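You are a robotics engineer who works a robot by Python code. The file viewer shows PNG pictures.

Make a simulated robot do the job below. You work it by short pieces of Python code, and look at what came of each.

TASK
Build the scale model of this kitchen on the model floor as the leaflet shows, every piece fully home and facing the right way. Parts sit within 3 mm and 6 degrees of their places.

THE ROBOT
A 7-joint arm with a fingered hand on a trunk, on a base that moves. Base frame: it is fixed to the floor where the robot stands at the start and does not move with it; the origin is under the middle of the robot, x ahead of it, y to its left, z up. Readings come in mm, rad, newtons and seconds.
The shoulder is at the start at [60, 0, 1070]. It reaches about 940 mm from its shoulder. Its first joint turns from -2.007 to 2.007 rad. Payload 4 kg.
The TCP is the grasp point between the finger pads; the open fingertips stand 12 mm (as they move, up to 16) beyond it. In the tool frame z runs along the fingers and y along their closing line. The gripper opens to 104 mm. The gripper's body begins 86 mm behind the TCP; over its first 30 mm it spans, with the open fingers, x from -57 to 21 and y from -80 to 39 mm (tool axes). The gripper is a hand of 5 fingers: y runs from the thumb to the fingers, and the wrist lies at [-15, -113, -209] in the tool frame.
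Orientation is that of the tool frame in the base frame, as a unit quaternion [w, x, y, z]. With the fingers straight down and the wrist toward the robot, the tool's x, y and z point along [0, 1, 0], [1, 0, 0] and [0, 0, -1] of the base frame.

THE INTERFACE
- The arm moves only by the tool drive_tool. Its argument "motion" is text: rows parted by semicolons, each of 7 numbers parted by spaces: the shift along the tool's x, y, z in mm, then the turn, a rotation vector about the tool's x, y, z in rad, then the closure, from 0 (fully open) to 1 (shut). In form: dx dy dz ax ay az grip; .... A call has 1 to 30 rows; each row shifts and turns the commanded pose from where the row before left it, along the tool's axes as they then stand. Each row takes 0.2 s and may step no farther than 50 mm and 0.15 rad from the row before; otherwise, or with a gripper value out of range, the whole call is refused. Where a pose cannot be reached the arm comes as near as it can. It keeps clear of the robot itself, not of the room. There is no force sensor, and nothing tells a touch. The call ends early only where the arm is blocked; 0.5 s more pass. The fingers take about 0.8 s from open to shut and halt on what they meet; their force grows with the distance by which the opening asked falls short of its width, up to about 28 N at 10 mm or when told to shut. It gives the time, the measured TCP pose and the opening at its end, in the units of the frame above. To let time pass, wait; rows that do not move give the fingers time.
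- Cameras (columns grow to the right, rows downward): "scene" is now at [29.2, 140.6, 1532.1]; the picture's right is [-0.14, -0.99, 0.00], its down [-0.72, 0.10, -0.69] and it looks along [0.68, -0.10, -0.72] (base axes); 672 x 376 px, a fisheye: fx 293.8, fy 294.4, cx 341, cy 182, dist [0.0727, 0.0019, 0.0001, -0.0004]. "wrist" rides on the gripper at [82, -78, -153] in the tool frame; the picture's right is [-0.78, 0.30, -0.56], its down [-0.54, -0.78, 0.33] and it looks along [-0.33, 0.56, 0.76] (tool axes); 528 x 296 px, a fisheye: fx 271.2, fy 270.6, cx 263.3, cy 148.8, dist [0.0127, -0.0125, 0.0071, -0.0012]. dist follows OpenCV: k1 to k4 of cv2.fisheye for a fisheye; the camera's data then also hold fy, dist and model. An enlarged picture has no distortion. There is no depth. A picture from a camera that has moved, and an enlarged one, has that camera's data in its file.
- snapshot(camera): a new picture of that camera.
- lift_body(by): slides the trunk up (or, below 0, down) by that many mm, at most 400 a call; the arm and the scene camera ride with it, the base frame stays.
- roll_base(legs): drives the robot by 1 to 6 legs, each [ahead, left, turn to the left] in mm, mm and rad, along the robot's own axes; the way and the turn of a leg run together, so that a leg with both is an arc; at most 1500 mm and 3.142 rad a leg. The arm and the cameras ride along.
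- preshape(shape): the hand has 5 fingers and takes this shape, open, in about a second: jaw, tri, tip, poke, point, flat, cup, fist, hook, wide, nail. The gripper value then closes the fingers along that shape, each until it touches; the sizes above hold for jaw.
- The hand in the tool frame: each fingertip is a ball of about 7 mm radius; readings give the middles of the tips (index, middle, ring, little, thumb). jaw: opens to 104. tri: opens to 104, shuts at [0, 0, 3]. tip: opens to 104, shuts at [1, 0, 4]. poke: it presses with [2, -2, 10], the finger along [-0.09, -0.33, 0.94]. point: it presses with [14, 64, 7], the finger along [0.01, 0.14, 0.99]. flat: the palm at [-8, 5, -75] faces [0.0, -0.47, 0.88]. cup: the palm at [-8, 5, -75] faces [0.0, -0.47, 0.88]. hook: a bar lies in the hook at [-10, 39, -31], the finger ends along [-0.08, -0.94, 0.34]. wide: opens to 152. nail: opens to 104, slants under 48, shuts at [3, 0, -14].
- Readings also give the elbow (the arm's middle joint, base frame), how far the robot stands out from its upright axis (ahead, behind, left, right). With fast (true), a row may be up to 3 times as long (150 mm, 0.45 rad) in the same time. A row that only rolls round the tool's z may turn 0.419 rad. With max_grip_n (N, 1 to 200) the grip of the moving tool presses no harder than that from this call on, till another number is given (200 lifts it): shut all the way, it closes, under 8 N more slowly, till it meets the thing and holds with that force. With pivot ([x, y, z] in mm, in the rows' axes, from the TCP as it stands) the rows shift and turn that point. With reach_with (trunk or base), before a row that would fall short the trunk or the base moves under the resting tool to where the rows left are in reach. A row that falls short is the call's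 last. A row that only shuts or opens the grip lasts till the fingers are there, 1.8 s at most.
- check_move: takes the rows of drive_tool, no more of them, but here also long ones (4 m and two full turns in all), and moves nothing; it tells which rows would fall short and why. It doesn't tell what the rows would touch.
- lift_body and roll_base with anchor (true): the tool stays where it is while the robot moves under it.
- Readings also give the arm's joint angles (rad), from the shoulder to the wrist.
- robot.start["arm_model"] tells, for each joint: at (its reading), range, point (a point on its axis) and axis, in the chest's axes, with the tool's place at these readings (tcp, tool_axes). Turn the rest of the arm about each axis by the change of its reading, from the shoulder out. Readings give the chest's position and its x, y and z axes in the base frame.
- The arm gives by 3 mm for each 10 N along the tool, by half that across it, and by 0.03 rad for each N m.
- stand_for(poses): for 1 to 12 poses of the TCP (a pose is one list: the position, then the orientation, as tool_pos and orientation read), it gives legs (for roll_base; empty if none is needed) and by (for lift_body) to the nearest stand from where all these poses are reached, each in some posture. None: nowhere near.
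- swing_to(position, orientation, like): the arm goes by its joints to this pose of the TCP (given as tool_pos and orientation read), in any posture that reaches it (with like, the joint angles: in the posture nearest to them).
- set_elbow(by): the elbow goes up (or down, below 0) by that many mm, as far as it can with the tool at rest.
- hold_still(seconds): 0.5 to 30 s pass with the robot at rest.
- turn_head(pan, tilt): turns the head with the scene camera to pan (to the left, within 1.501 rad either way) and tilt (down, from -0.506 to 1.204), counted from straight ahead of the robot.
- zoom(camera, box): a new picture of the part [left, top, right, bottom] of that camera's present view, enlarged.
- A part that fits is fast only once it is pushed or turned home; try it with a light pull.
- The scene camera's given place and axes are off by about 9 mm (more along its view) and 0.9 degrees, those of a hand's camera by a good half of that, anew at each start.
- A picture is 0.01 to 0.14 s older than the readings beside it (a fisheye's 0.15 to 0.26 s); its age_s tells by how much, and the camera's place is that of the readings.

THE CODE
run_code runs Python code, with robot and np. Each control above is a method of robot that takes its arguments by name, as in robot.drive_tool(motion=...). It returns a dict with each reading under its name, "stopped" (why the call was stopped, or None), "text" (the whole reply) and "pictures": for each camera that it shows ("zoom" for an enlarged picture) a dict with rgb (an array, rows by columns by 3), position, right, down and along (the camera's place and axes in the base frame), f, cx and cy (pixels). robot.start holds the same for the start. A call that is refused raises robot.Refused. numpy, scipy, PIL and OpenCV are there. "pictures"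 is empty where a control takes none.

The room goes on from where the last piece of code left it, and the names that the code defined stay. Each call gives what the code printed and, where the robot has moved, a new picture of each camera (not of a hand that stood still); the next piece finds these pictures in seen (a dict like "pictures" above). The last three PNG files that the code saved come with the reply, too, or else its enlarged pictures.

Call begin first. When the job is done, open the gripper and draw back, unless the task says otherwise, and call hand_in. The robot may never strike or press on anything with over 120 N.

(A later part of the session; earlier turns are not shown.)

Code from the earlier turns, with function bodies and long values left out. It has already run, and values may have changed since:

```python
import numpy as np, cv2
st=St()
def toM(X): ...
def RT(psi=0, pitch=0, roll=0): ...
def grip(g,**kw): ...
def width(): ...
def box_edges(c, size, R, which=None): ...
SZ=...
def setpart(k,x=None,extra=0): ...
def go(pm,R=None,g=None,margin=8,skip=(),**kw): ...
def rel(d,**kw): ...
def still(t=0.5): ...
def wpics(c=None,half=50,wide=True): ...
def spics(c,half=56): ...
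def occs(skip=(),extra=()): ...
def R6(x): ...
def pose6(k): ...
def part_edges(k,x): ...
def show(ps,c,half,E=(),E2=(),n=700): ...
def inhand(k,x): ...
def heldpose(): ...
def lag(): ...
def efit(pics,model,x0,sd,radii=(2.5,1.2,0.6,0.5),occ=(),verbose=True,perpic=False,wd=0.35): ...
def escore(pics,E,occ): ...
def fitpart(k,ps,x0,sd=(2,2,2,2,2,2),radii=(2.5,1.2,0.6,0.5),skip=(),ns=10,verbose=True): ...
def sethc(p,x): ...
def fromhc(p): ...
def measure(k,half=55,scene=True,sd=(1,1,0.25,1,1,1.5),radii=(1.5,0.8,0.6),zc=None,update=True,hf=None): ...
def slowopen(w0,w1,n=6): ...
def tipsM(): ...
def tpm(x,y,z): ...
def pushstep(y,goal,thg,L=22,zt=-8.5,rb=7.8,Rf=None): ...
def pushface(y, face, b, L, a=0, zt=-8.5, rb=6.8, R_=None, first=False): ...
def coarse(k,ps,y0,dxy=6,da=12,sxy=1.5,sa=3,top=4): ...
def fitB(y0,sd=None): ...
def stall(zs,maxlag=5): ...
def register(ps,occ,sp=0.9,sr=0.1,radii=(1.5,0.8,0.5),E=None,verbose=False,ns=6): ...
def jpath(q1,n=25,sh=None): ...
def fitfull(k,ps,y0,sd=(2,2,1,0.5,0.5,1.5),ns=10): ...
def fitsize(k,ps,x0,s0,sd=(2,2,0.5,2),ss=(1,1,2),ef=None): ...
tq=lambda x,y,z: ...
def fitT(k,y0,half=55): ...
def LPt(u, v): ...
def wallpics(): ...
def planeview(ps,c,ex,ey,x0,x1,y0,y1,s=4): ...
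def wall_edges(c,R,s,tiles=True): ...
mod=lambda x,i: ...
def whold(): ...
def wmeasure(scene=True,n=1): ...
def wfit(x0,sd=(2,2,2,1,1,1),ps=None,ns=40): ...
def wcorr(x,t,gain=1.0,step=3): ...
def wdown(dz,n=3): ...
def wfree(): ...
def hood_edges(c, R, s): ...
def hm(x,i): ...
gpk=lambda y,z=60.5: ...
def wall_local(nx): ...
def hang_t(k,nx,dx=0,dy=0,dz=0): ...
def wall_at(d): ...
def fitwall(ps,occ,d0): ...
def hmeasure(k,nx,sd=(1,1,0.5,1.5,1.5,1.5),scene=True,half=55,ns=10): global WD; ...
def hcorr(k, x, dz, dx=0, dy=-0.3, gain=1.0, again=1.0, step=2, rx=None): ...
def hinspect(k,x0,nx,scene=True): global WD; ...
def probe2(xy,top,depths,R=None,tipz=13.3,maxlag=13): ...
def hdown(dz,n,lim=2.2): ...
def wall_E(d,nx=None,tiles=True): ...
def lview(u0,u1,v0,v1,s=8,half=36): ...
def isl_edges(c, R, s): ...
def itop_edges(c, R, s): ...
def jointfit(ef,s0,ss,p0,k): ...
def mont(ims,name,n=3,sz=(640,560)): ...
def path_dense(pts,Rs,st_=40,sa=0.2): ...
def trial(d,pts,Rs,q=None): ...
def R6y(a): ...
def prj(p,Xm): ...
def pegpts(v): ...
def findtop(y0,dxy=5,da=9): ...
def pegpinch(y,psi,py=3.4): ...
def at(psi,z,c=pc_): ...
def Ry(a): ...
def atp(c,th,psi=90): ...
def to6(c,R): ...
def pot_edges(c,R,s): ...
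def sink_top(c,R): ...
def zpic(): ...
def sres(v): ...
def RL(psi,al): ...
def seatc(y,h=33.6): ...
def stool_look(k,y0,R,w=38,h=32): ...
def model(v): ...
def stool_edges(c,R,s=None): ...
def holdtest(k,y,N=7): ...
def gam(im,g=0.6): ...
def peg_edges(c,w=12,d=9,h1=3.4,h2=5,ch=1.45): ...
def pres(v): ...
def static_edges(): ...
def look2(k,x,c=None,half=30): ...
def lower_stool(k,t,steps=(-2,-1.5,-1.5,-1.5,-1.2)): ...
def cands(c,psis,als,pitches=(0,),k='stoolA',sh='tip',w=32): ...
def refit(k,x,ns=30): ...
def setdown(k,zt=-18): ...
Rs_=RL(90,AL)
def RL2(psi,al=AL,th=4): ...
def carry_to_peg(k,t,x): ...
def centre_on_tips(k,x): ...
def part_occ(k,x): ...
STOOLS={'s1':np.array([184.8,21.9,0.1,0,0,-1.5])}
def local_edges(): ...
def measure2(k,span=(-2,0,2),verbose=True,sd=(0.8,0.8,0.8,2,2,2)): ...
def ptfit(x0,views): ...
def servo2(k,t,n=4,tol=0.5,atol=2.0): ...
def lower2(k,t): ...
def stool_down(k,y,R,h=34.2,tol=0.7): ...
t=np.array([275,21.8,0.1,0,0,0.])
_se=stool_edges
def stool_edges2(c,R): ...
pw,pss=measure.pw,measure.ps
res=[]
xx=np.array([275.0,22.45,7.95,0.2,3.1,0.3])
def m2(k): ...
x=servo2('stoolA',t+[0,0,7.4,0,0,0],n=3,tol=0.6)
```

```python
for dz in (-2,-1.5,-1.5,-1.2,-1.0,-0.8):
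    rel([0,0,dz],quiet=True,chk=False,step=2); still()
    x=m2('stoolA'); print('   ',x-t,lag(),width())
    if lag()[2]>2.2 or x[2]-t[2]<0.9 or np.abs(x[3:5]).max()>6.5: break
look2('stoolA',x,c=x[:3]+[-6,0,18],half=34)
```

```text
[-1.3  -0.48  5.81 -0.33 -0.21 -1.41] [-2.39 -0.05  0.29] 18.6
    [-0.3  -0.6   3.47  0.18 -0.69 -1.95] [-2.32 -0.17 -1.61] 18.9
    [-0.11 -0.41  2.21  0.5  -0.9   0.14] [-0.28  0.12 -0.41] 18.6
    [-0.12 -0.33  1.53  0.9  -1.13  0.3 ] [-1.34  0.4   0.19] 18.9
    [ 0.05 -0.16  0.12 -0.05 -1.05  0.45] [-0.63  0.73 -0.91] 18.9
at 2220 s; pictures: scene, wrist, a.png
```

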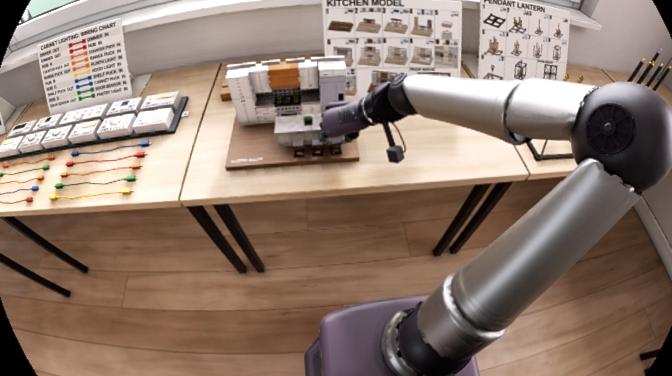

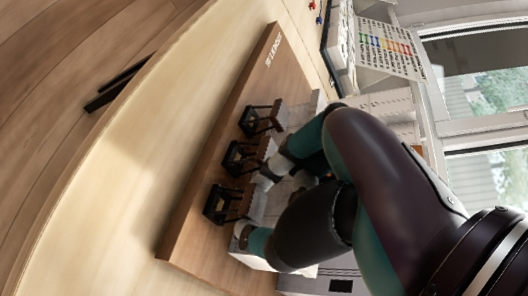

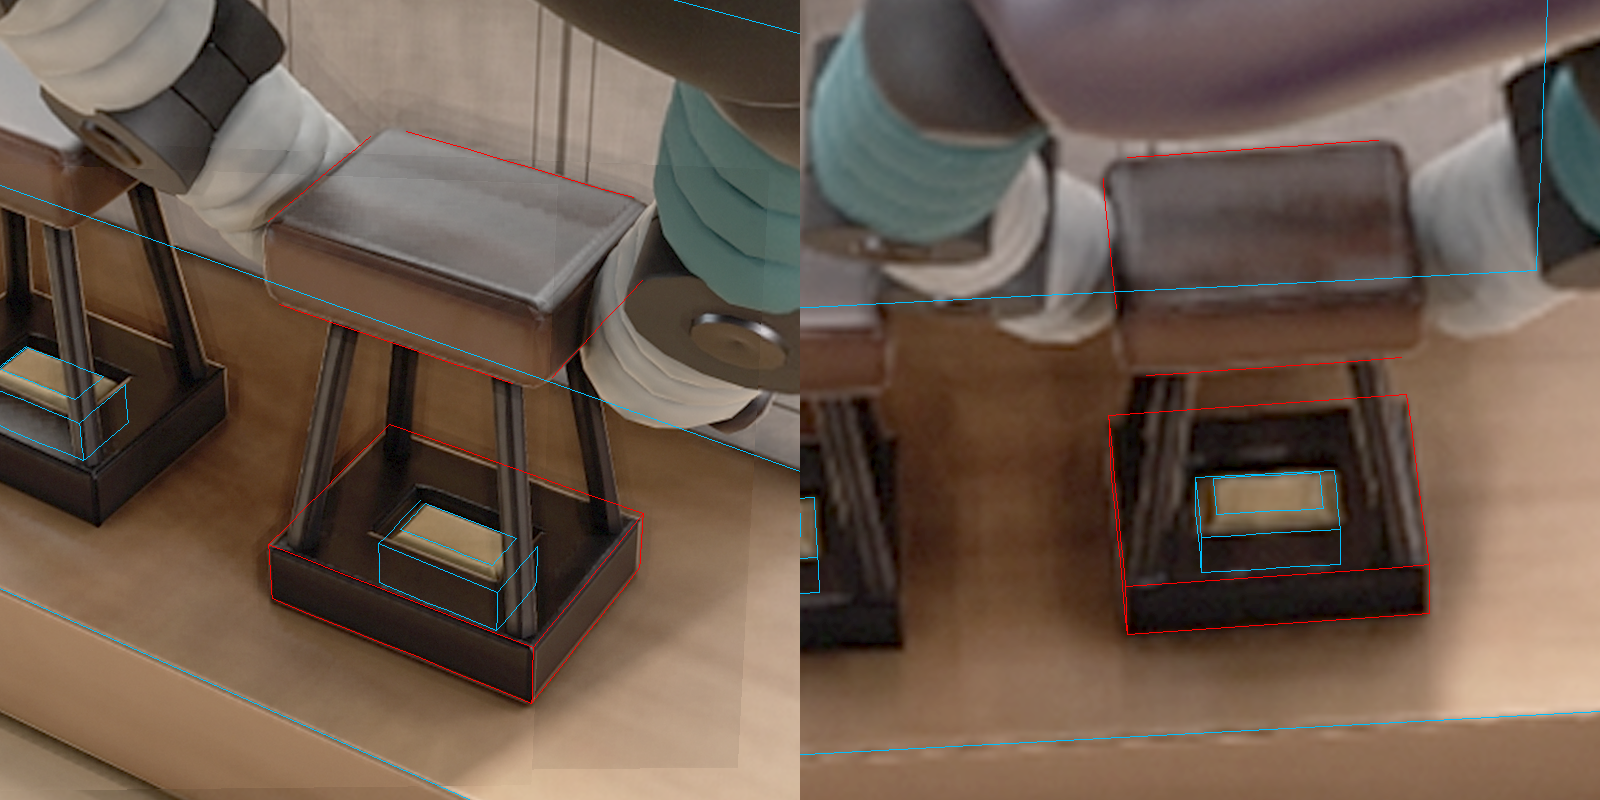

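```python
slowopen(20,29.5,n=3); st.hold=None; print(width(),tipsM()[[0,4]])
ps=wpics(t[:3]+[-10,0,22],44,wide=False); pss=spics(t[:3]+[-10,0,22],40)
mont([gam(show(ps,t[:3]+[-5,0,22],36,n=800)),gam(show(pss,t[:3]+[-5,0,22],36,n=800))],'a.png',n=2,sz=(800,800))
```

```text
32.1 [[249.45  24.49  36.16]
 [296.43  24.69  34.21]]
at 2222 s; pictures: scene, wrist, a.png
```

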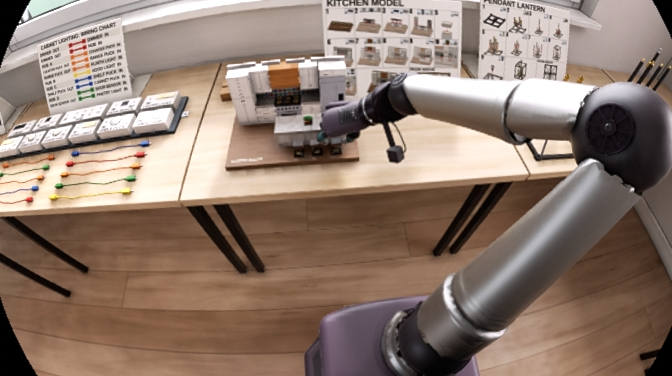

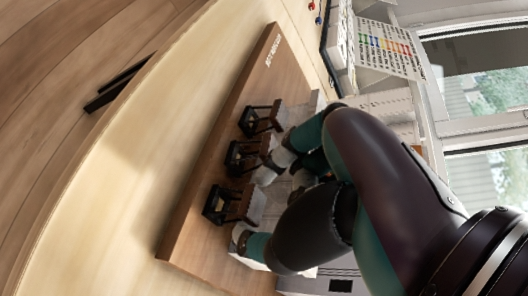

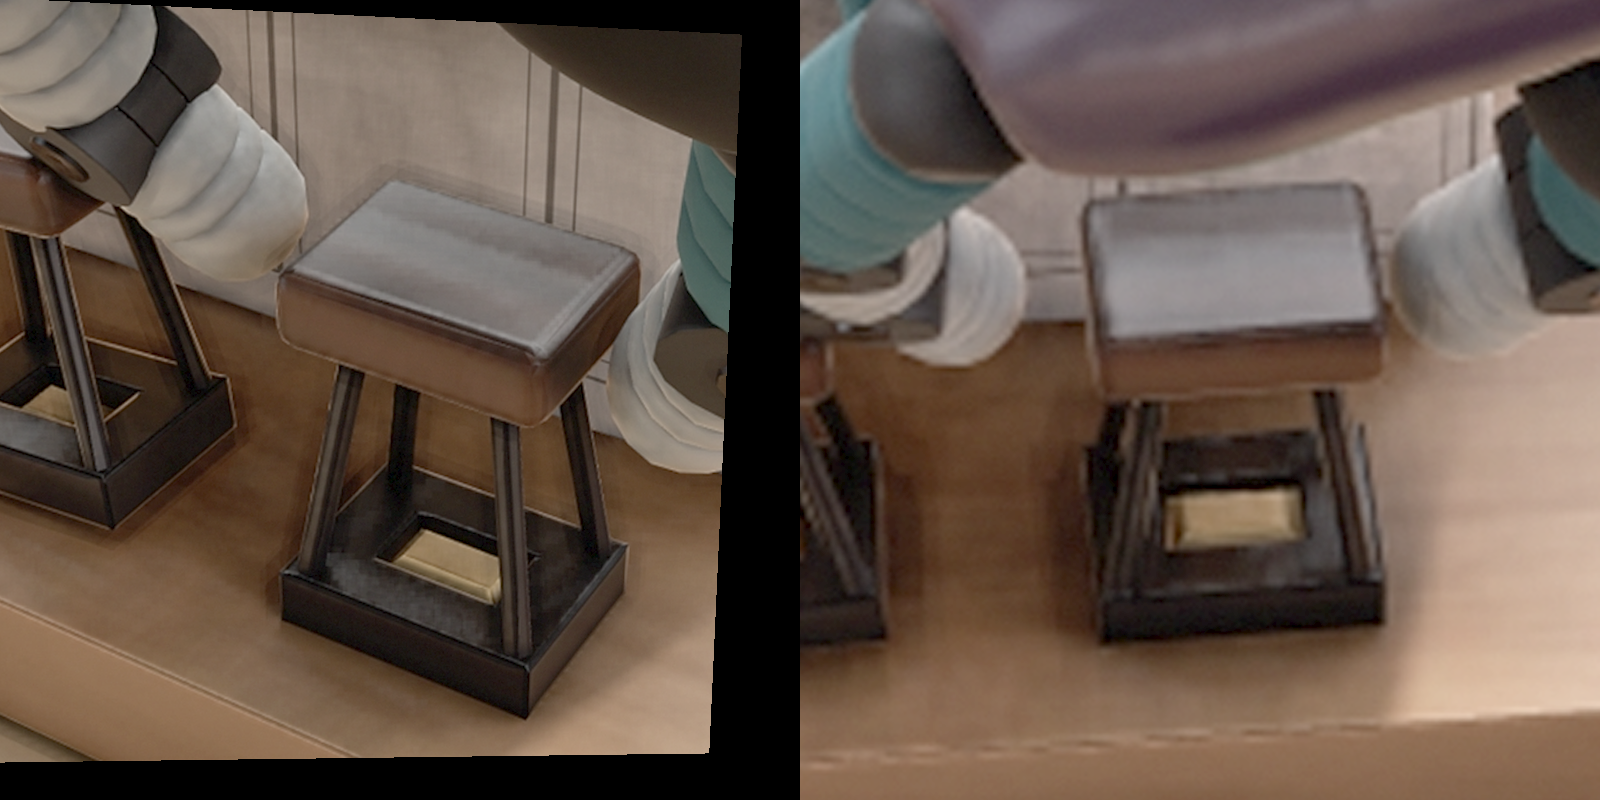

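```python
rel([2.5,0,1],step=2,quiet=True,chk=False); still()
pss=spics(t[:3]+[-22,0,22],50); i1=gam(show(pss,t[:3]+[-22,0,22],45,n=800))
rel([0,-4,12],step=4,quiet=True); rel([0,-10,14],step=7,quiet=True); still()
setpart('stoolA',[275,21.8,0.1,0,*SZ['stoolA']]); STOOLS['s3']=np.array([275,21.8,0.1,0,0,0.])
pss=spics(t[:3]+[-22,0,22],50); i2=gam(show(pss,t[:3]+[-22,0,22],45,n=800))
mont([i1,i2],'a.png',n=2,sz=(800,800))
```

```text
at 2226 s; pictures: scene, wrist, a.png
```

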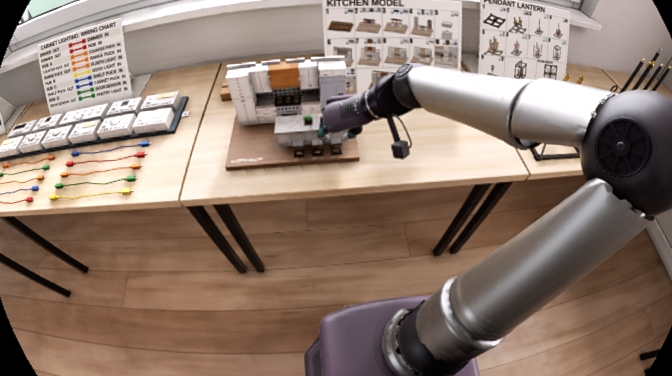

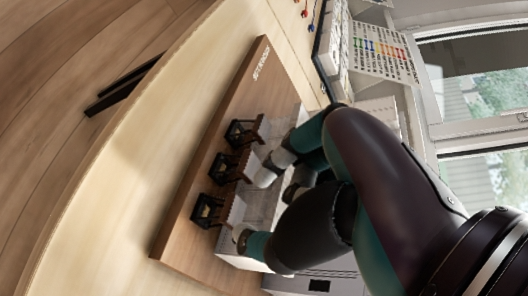

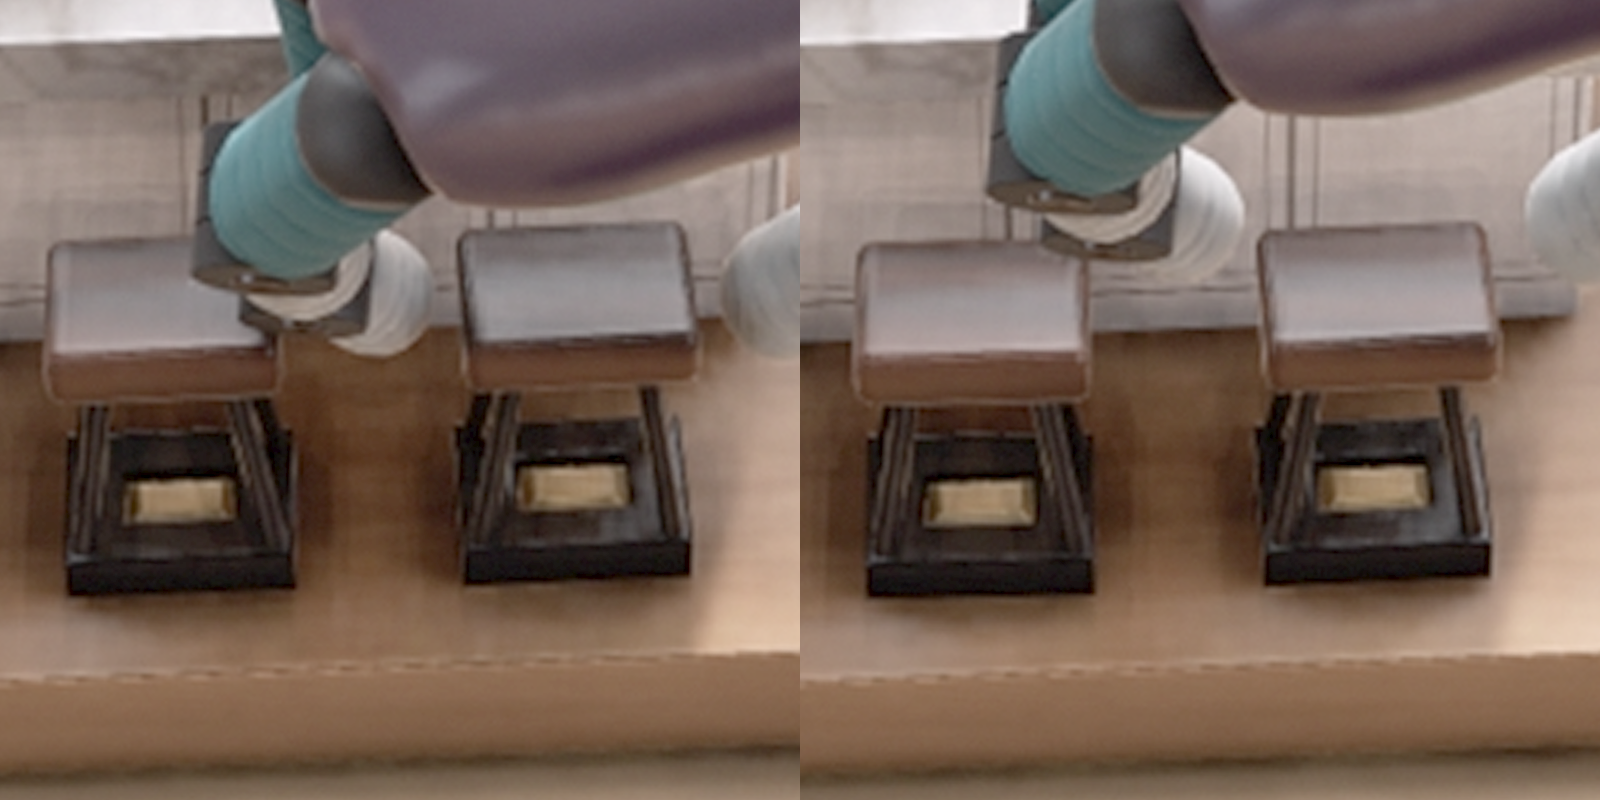

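```python
go([330,-5,90],Rs_,quiet=True,margin=5); go([400,50,130],RL(45,-12),quiet=True); go([390,70,140],RT(0,0,0),quiet=True)
go([325,70,130],RT(0,0,0)); still()
cs=np.array([[184.9,21.8,30],[230,21.8,30],[275,21.8,30],[212.8,63.8,70],[276,77.8,66]])
pw=wpics(cs,24,wide=True)
pw=register(pw,occs(),verbose=True)
def seat_edges(c,R):
    return [(e[0]+(e[1]-e[0])*0.1,e[1]-(e[1]-e[0])*0.1,e[2],e[2],e[4]) for e in box_edges(c,np.array([26.1,20.1,36.3]),R) if e[4][0]=='t']
ims=[]
for i in range(3):
    v=efit([pw[5+i]],lambda v:seat_edges(np.r_[v[:2],0],R6y(v[2])),np.r_[cs[i,:2],0],(1.5,1.5,4),radii=(2,1,0.6),verbose=False); print(v,efit.med)
    ims.append(gam(show([pw[5+i]],cs[i],22,seat_edges(np.r_[cs[i,:2],0],np.eye(3)),static_edges(),n=620),0.8))
ims.append(show([pw[8]],cs[3],22,part_edges('cactus',np.array([212.9,63.9,61.2,0,0,0])),static_edges(),n=620))
ims.append(show([pw[9]],cs[4],22,part_edges('sink3',np.array([276,77.8,52.4,0,0,0])),static_edges(),n=620))
ims.append(show(pw[:5],np.array([220,60,40]),100,(),static_edges(),n=620))
mont(ims,'a.png',n=3,sz=(620,620))
```

```text
at [322.4  70.5 128.5] err [-2.6  0.5 -1.5] rot [ 0.2 -0.   0.1] w 30.8 q [ 0.43  0.16  0.62  1.7  -0.29  0.68  0.32]
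reg [-0.56  1.23  0.27 -0.02 -0.11 -0.  ] n 1203 med 0.16 score 2.63
[184.79  21.02  -1.85] 0.050824230861054254
[229.88  20.88  -0.39] 0.13792995482899845
[274.83  20.84   0.67] 0.08865071186828141
at 2233 s; pictures: scene, wrist, a.png
```

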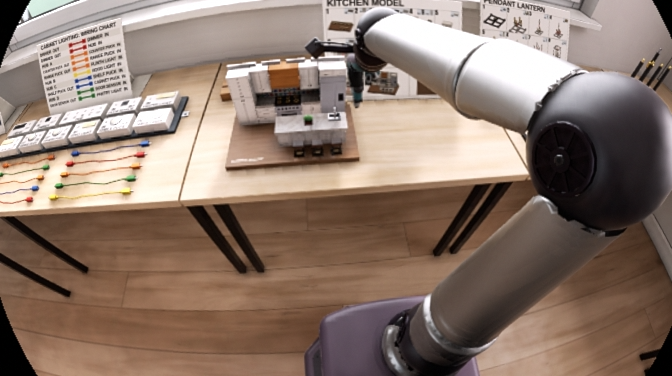

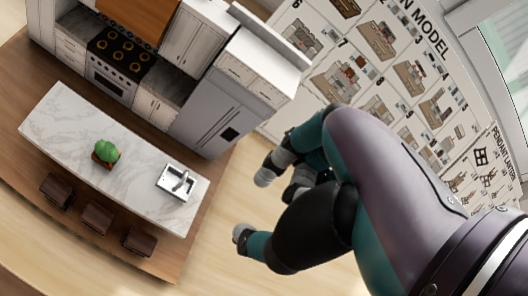

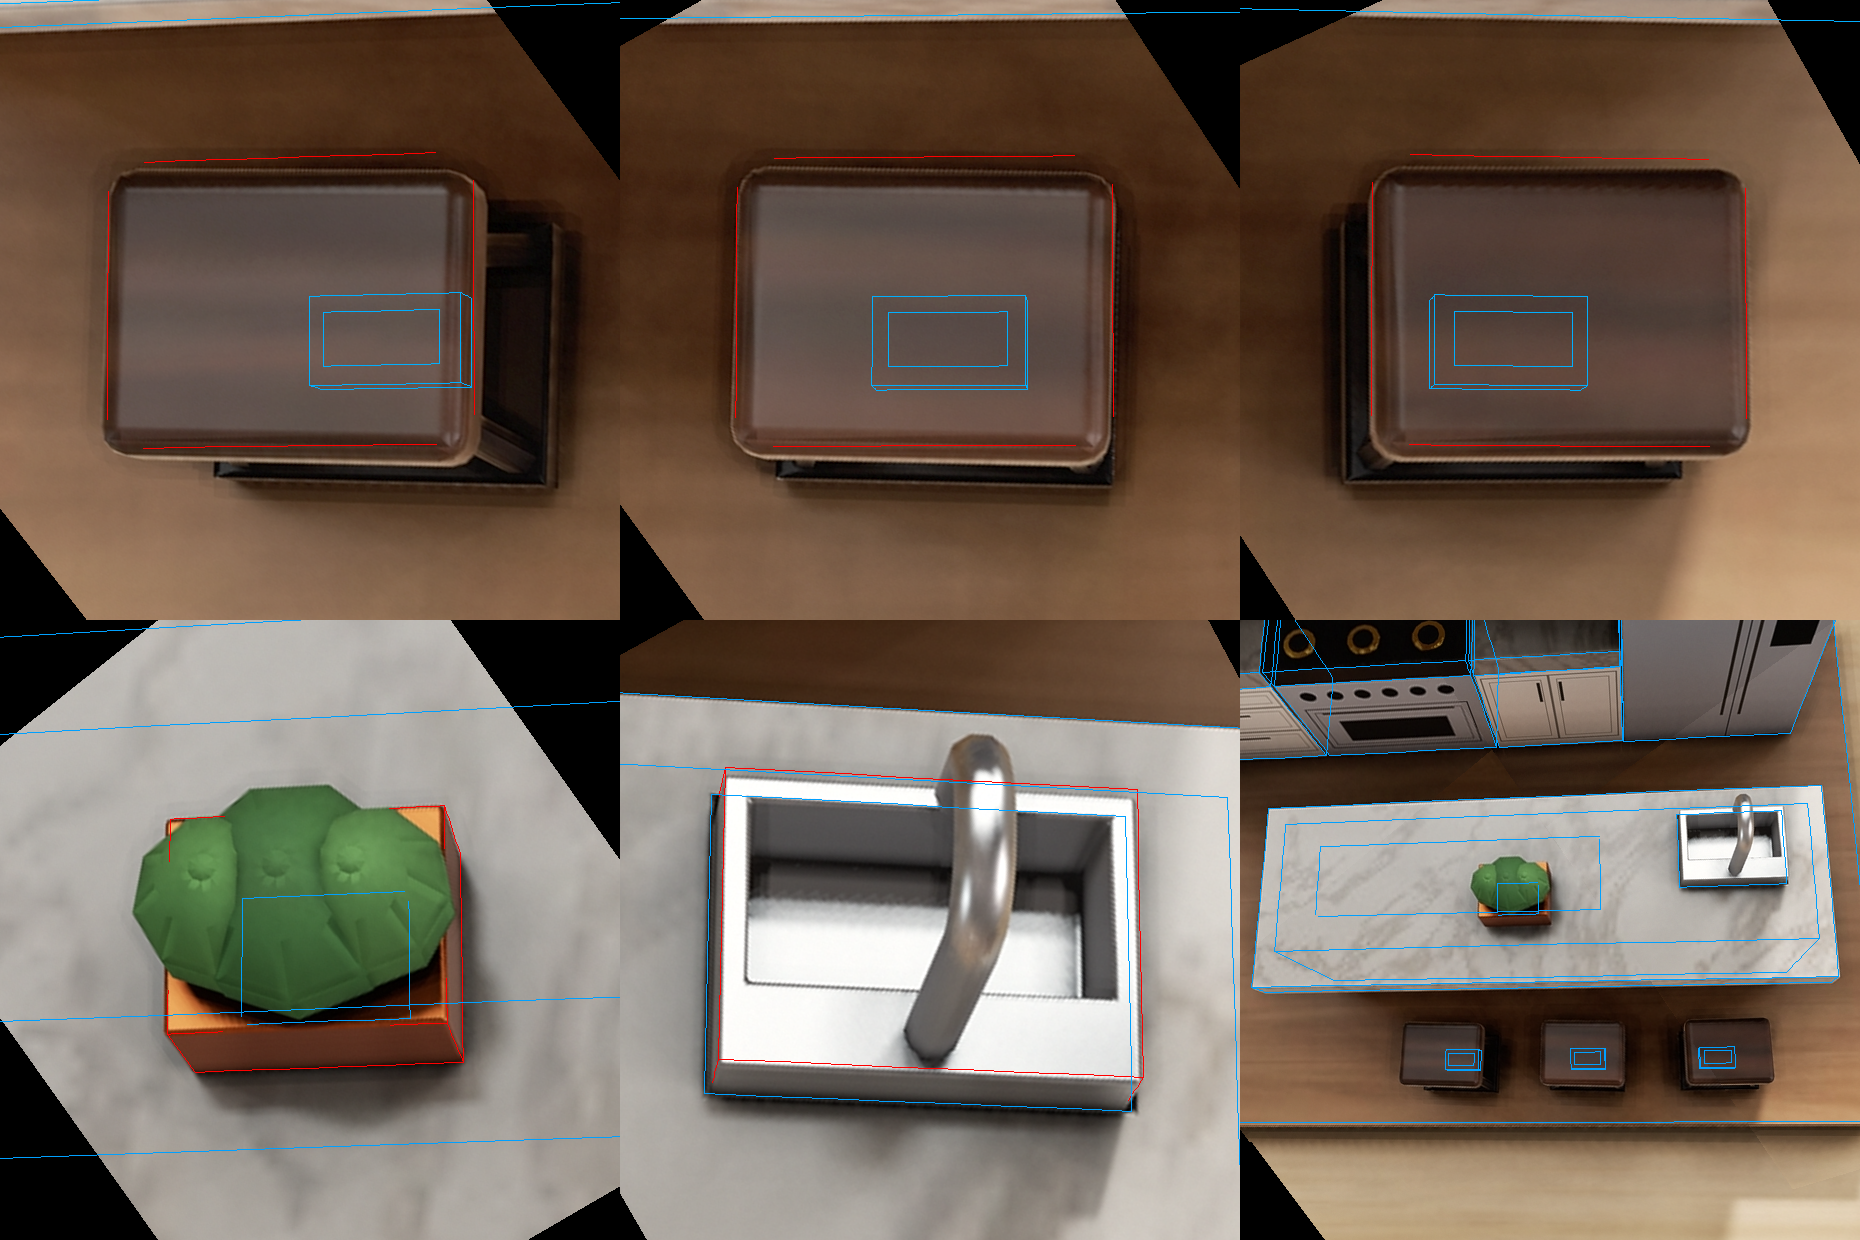

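```python
go([330,40,170],RT(0,0,0),quiet=True)
go([290,40,200],RT(-10,0,0)); still()
pw=wpics(np.array([[99,170,125],[160,170,130],[220,170,125],[277,160,140],[47,160,130]]),48,wide=True)
pw=register(pw,occs(),verbose=True)
out={}
for k in ('upB','hood','upA','wall','top','pantry','fridge','hob','ctA','ctB','oven','draw','door'):
    try:
        y0=pose6(k); v=fitpart(k,pw,y0,sd=(1,1,0.6,1,1,1),ns=4,verbose=False); out[k]=v
        print('%-7s'%k,v,'moved',(v-y0).round(1),'n',len(efit.r))
    except Exception as e: print(k,'ERR',e)
E=sum([list(part_edges(k,pose6(k))) for k in ('upB','hood','upA','wall')],[])
show(pw,np.array([165,165,100.]),165,E,static_edges(),n=1400).save('a.png')
```

```text
at [288.7  39.3 200.4] err [-1.3 -0.7  0.4] rot [0.1 0.1 0.2] w 30.8 q [ 0.37  0.06  0.68  1.59 -0.39  0.94  0.61]
reg [-1.14  0.52  0.71 -0.01 -0.04 -0.03] n 2344 med 0.22 score 2.59
upB     [ 97.57 174.33  87.61   1.46   0.24   0.4 ] moved [-1.3  1.7 -0.8  1.5  0.2  0.4] n 518
hood    [159.26 167.59 105.43   1.65   0.22   0.33] moved [-0.2 -0.   0.9  1.6  0.2  0.3] n 749
upA     [219.62 174.17  88.24   1.57  -0.1    0.22] moved [ 0.2  1.9 -0.2  1.6 -0.1  1.2] n 570
wall    [164.52 185.35  -8.63  -0.05  -0.07   0.04] moved [-0.6 -0.8  0.8 -0.  -0.1  0. ] n 906
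top     [277.11 164.28 135.46  -0.79   0.03   0.12] moved [-0.3  0.2  0.6 -0.8  0.   0.1] n 535
pantry  [ 46.65 164.57  -0.98  -0.29  -0.2    0.58] moved [-0.7  0.5 -1.2 -0.3 -0.2  0.6] n 538
fridge  [276.73 164.37   0.58  -0.76   0.64   0.39] moved [-0.9  0.3  0.4 -0.8  0.6  0.4] n 211
hob     [159.99 162.89  55.51   2.54  -0.1   -0.01] moved [-0.1 -1.2  3.3  2.5 -0.1  0.2] n 432
ctA     [100.1  163.08  54.23   0.25   1.64   0.66] moved [ 0.5 -1.   2.   0.3  1.6  0.7] n 424
ctB     [218.94 164.02  52.61   0.57   0.9    0.28] moved [-1.3 -0.1  0.4  0.6  0.9  0.3] n 317
oven    [161.09 162.16   4.67   0.28   0.11   0.16] moved [ 1.  -1.9  4.5  0.3  0.1  0.4] n 421
draw    [100.05 164.15  -0.43  -0.84  -0.5   -0.28] moved [ 0.5  0.1 -0.6 -0.8 -0.5 -0.3] n 295
door    [220.19 164.56  -0.76  -0.23   0.1    0.22] moved [ 0.1  0.5 -1.  -0.2  0.1 -0.2] n 244
at 2236 s; pictures: scene, wrist, a.png
```

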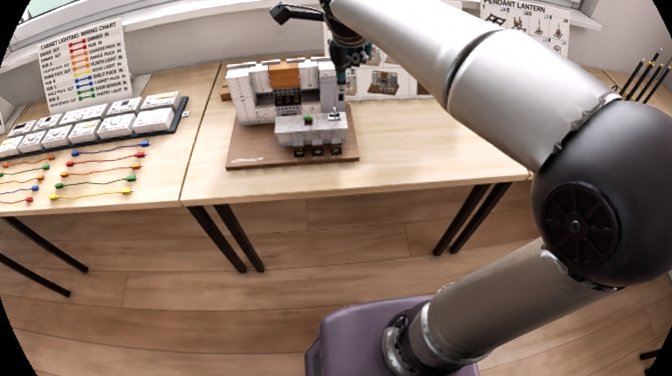

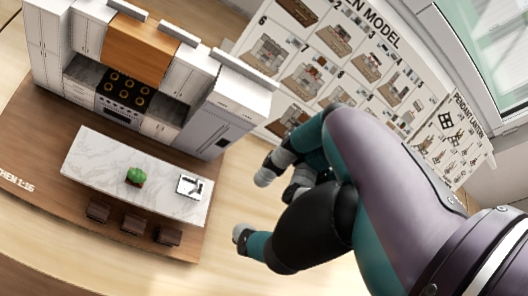

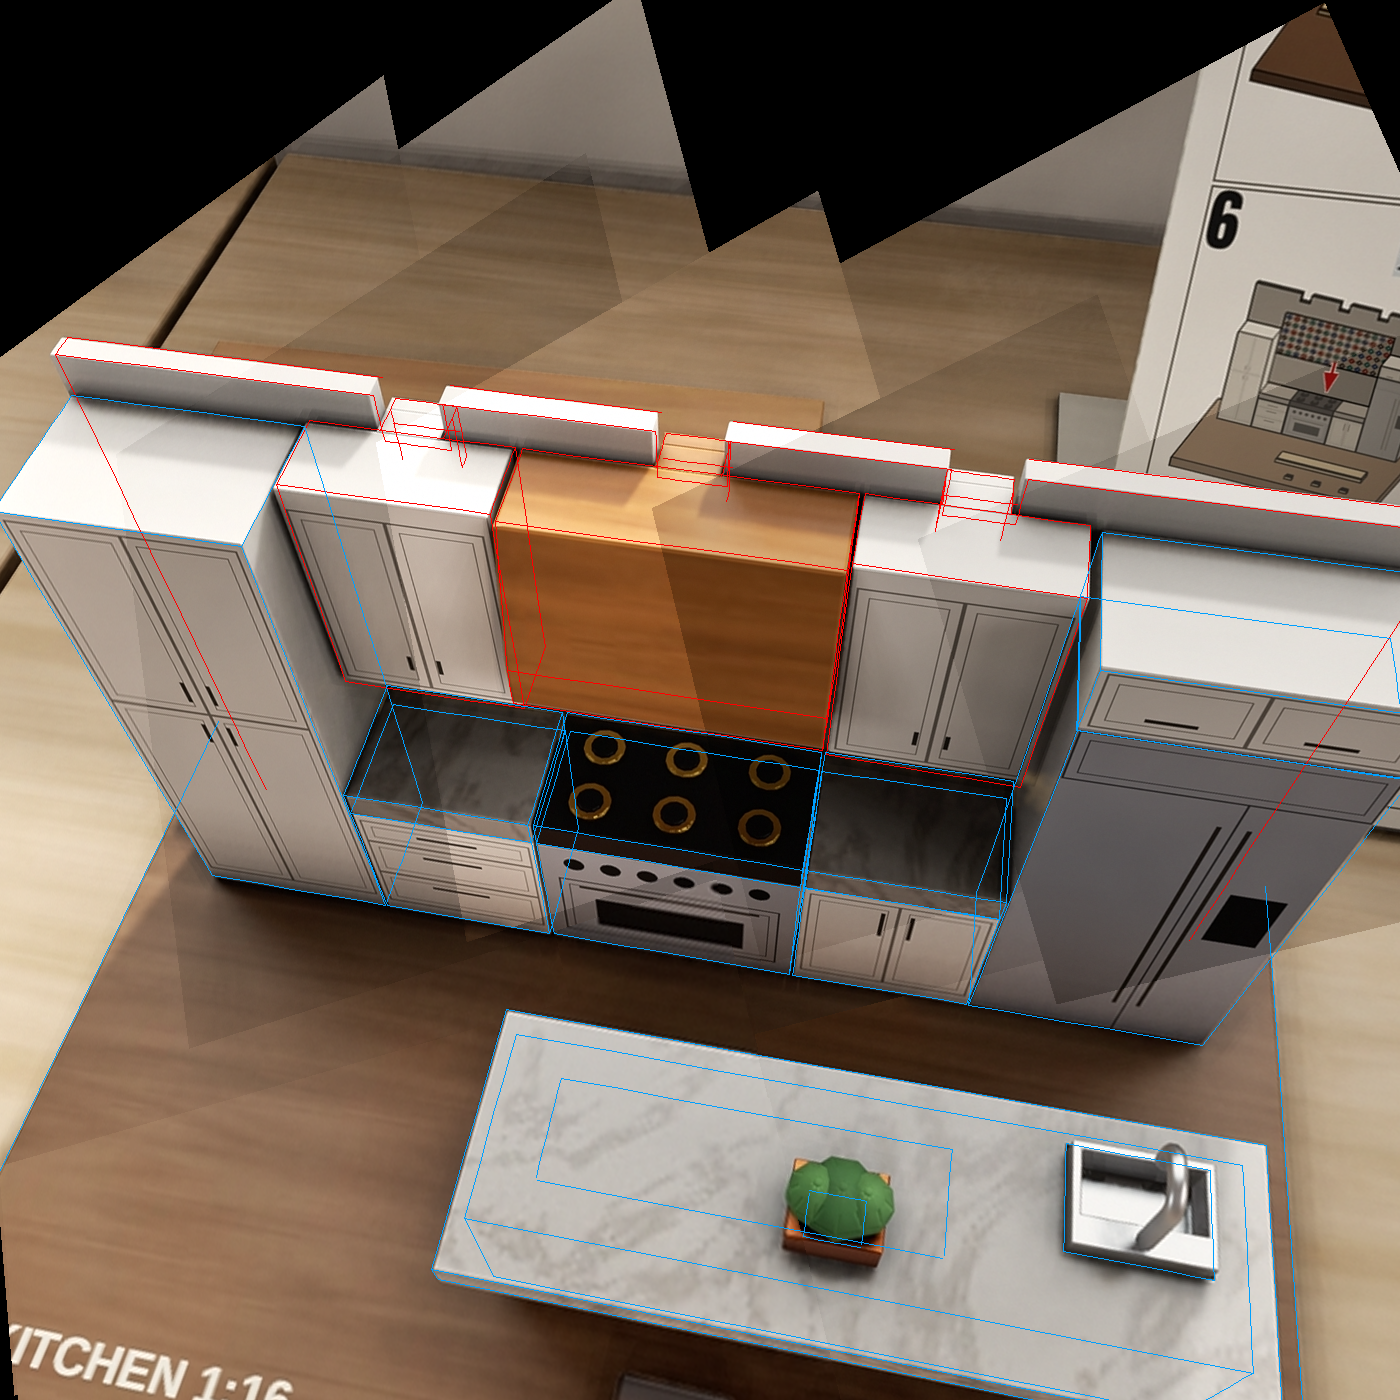

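```python
import inspect
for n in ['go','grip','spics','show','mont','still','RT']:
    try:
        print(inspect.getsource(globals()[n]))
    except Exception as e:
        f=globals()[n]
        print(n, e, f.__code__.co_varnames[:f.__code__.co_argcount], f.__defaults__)
r=robot.hold_still(seconds=0.5)
print(r['text'])
```

```text
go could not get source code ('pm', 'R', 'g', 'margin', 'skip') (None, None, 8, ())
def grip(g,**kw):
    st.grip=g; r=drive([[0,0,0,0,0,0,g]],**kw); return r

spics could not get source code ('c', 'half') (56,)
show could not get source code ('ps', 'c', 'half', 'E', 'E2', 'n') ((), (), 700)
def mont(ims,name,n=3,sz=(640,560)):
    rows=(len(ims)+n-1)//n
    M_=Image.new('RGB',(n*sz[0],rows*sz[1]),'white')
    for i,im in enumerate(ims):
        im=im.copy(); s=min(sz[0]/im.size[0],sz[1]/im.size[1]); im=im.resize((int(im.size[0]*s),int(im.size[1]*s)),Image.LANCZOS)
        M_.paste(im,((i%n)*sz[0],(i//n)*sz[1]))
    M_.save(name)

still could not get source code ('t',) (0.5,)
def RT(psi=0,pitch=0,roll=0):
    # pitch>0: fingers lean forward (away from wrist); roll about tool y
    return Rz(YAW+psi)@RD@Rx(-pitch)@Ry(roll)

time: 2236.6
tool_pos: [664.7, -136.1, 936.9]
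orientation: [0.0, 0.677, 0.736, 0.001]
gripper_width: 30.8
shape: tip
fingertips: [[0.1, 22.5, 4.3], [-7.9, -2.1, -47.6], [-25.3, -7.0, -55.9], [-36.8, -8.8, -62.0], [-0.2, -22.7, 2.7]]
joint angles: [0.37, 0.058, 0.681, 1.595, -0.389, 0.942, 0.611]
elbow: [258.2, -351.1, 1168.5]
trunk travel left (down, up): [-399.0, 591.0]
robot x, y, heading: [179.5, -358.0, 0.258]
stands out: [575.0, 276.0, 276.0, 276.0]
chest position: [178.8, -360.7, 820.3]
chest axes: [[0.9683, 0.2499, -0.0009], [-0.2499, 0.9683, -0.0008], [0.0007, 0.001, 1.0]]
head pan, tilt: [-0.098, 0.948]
at 2237 s; pictures: scene, wrist
```

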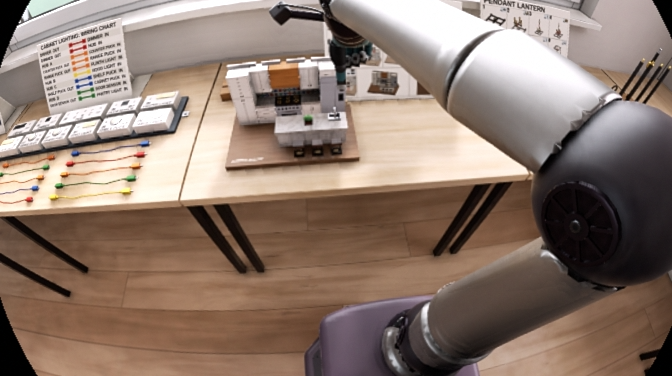

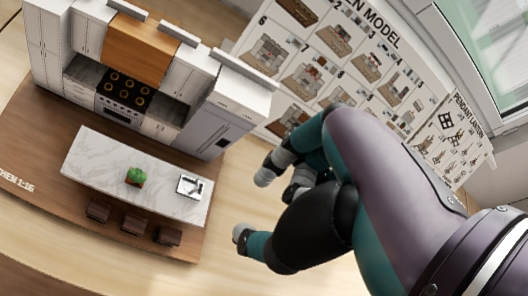

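```python
try:
    r=go([480,40,200],RT(0,0,0))
    print(r['stopped'] if isinstance(r,dict) else r)
except Exception as e:
    print('ERR',e)
r=robot.hold_still(seconds=0.5)
print(r['text'])
```

```text
at [478.3  41.2 200.5] err [-1.7  1.2  0.5] rot [0.  0.3 0.2] w 30.8 q [ 0.68  0.07  0.4   1.58  0.2   0.89 -0.37]
None
time: 2238.6
tool_pos: [714.4, -319.5, 936.8]
orientation: [-0.001, 0.61, 0.792, 0.002]
gripper_width: 30.8
shape: tip
fingertips: [[0.1, 22.5, 4.3], [-7.9, -2.1, -47.6], [-25.3, -7.0, -55.9], [-36.8, -8.8, -62.0], [-0.2, -22.7, 2.7]]
joint angles: [0.675, 0.066, 0.396, 1.578, 0.197, 0.888, -0.368]
elbow: [257.1, -356.5, 1171.3]
trunk travel left (down, up): [-399.0, 591.0]
robot x, y, heading: [179.5, -358.0, 0.258]
stands out: [576.0, 276.0, 276.0, 276.0]
chest position: [178.9, -361.1, 820.3]
chest axes: [[0.9683, 0.2499, -0.0009], [-0.2499, 0.9683, -0.0004], [0.0008, 0.0006, 1.0]]
head pan, tilt: [-0.098, 0.948]
at 2239 s; pictures: scene, wrist
```

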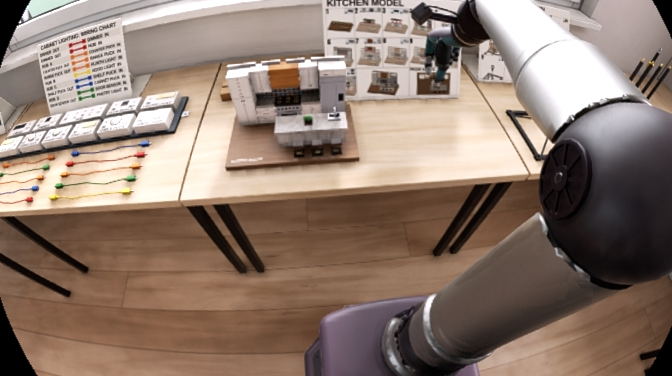

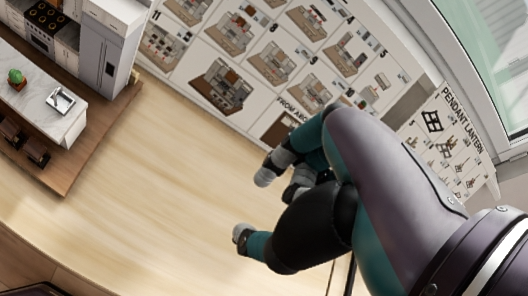

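```python
r=grip(0)
print(r['gripper_width'])
from PIL import Image
a=robot.zoom(camera='scene',box=[215,48,365,175])
Image.fromarray(a['pictures']['zoom']['rgb']).save('final_model.png')
b=robot.zoom(camera='scene',box=[355,55,465,105])
Image.fromarray(b['pictures']['zoom']['rgb']).save('final_leaf.png')
c=robot.zoom(camera='wrist',box=[180,45,270,125])
Image.fromarray(c['pictures']['zoom']['rgb']).save('final_leaf_w.png')
```

```text
96.1
at 2241 s; pictures: scene, wrist, final_model.png, final_leaf.png, final_leaf_w.png
```

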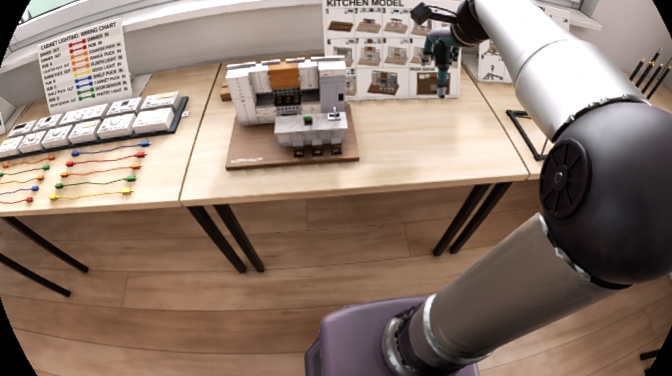

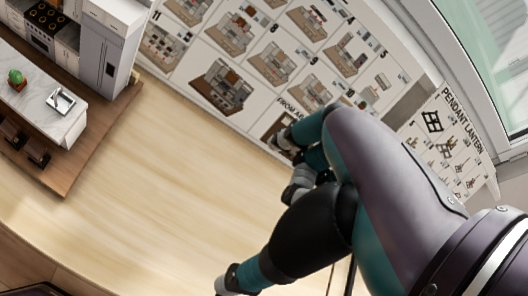

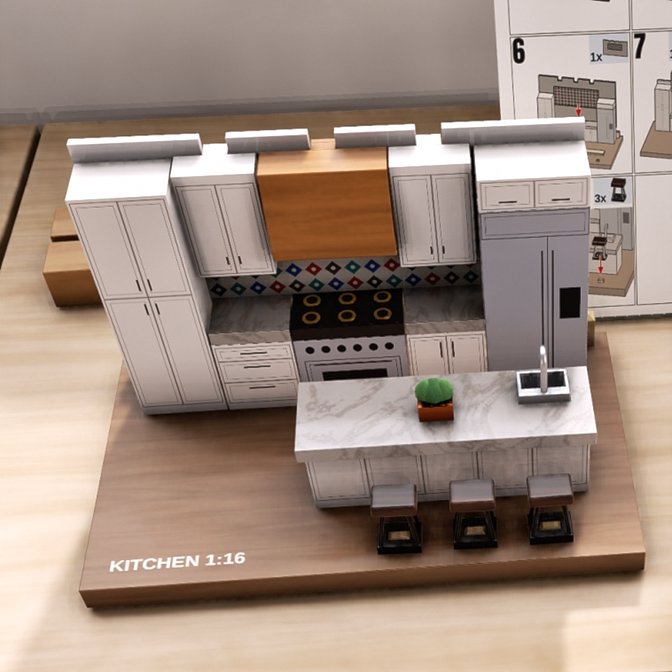

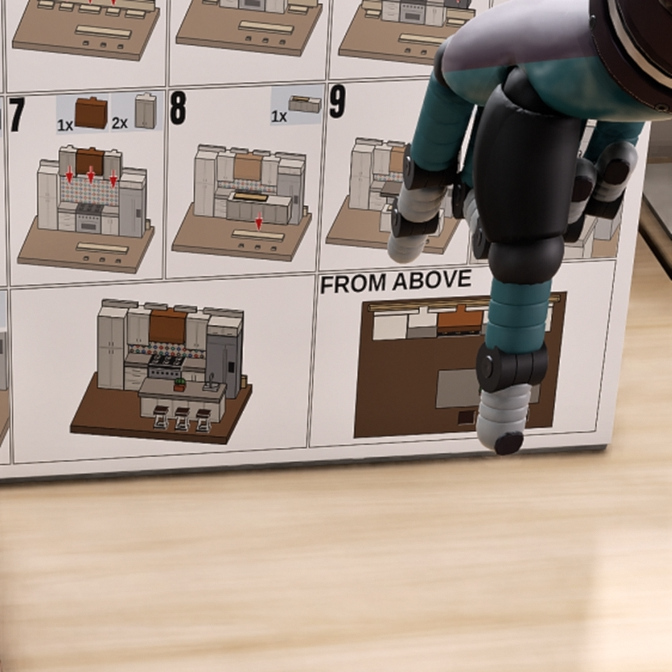

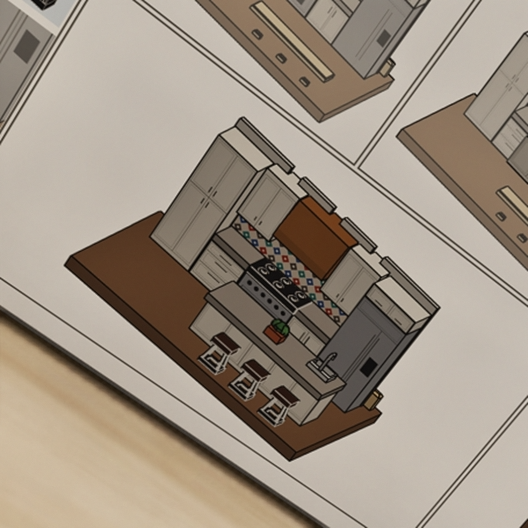

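```python
r=robot.lift_body(by=100)
print(r['stopped'], r['tool_pos'], r['gripper_width'])
r=robot.hold_still(seconds=3)
a=robot.zoom(camera='scene',box=[225,35,365,155])
Image.fromarray(a['pictures']['zoom']['rgb']).save('final_model2.png')
```

```text
None [714.3, -319.7, 1035.8] 96.7
at 2248 s; pictures: scene, wrist, final_model2.png
```

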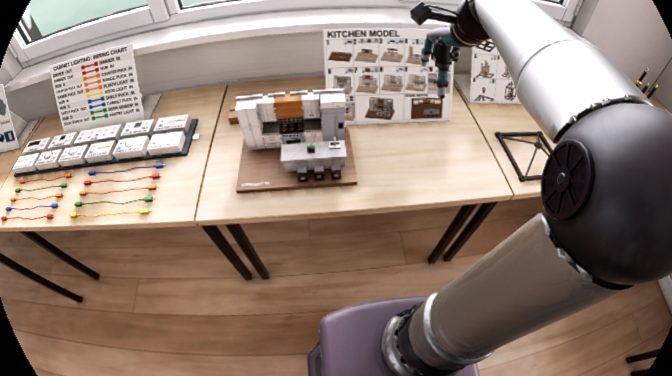

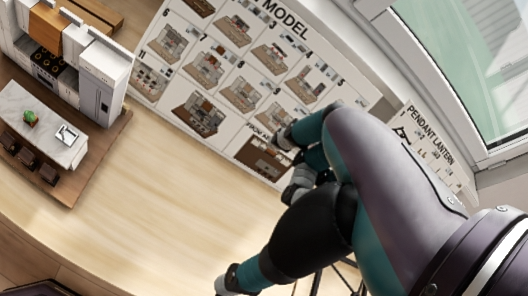

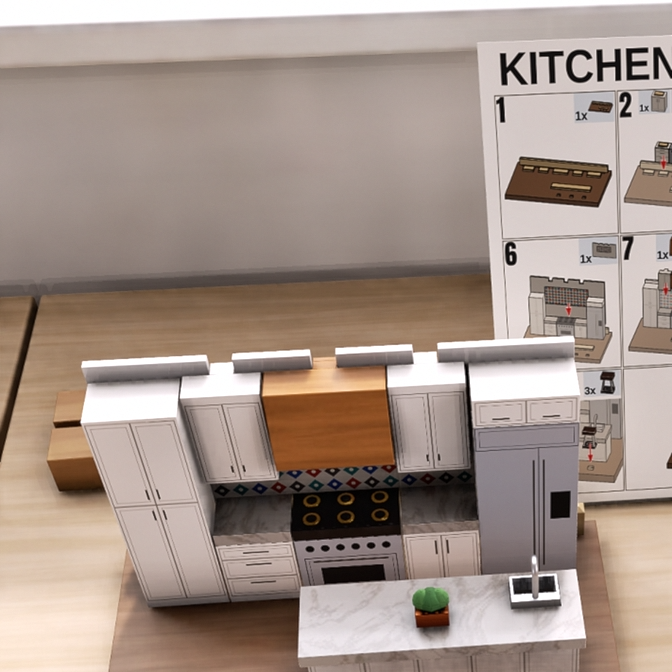

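Request:
hand_in()

```text
Handed in.
```

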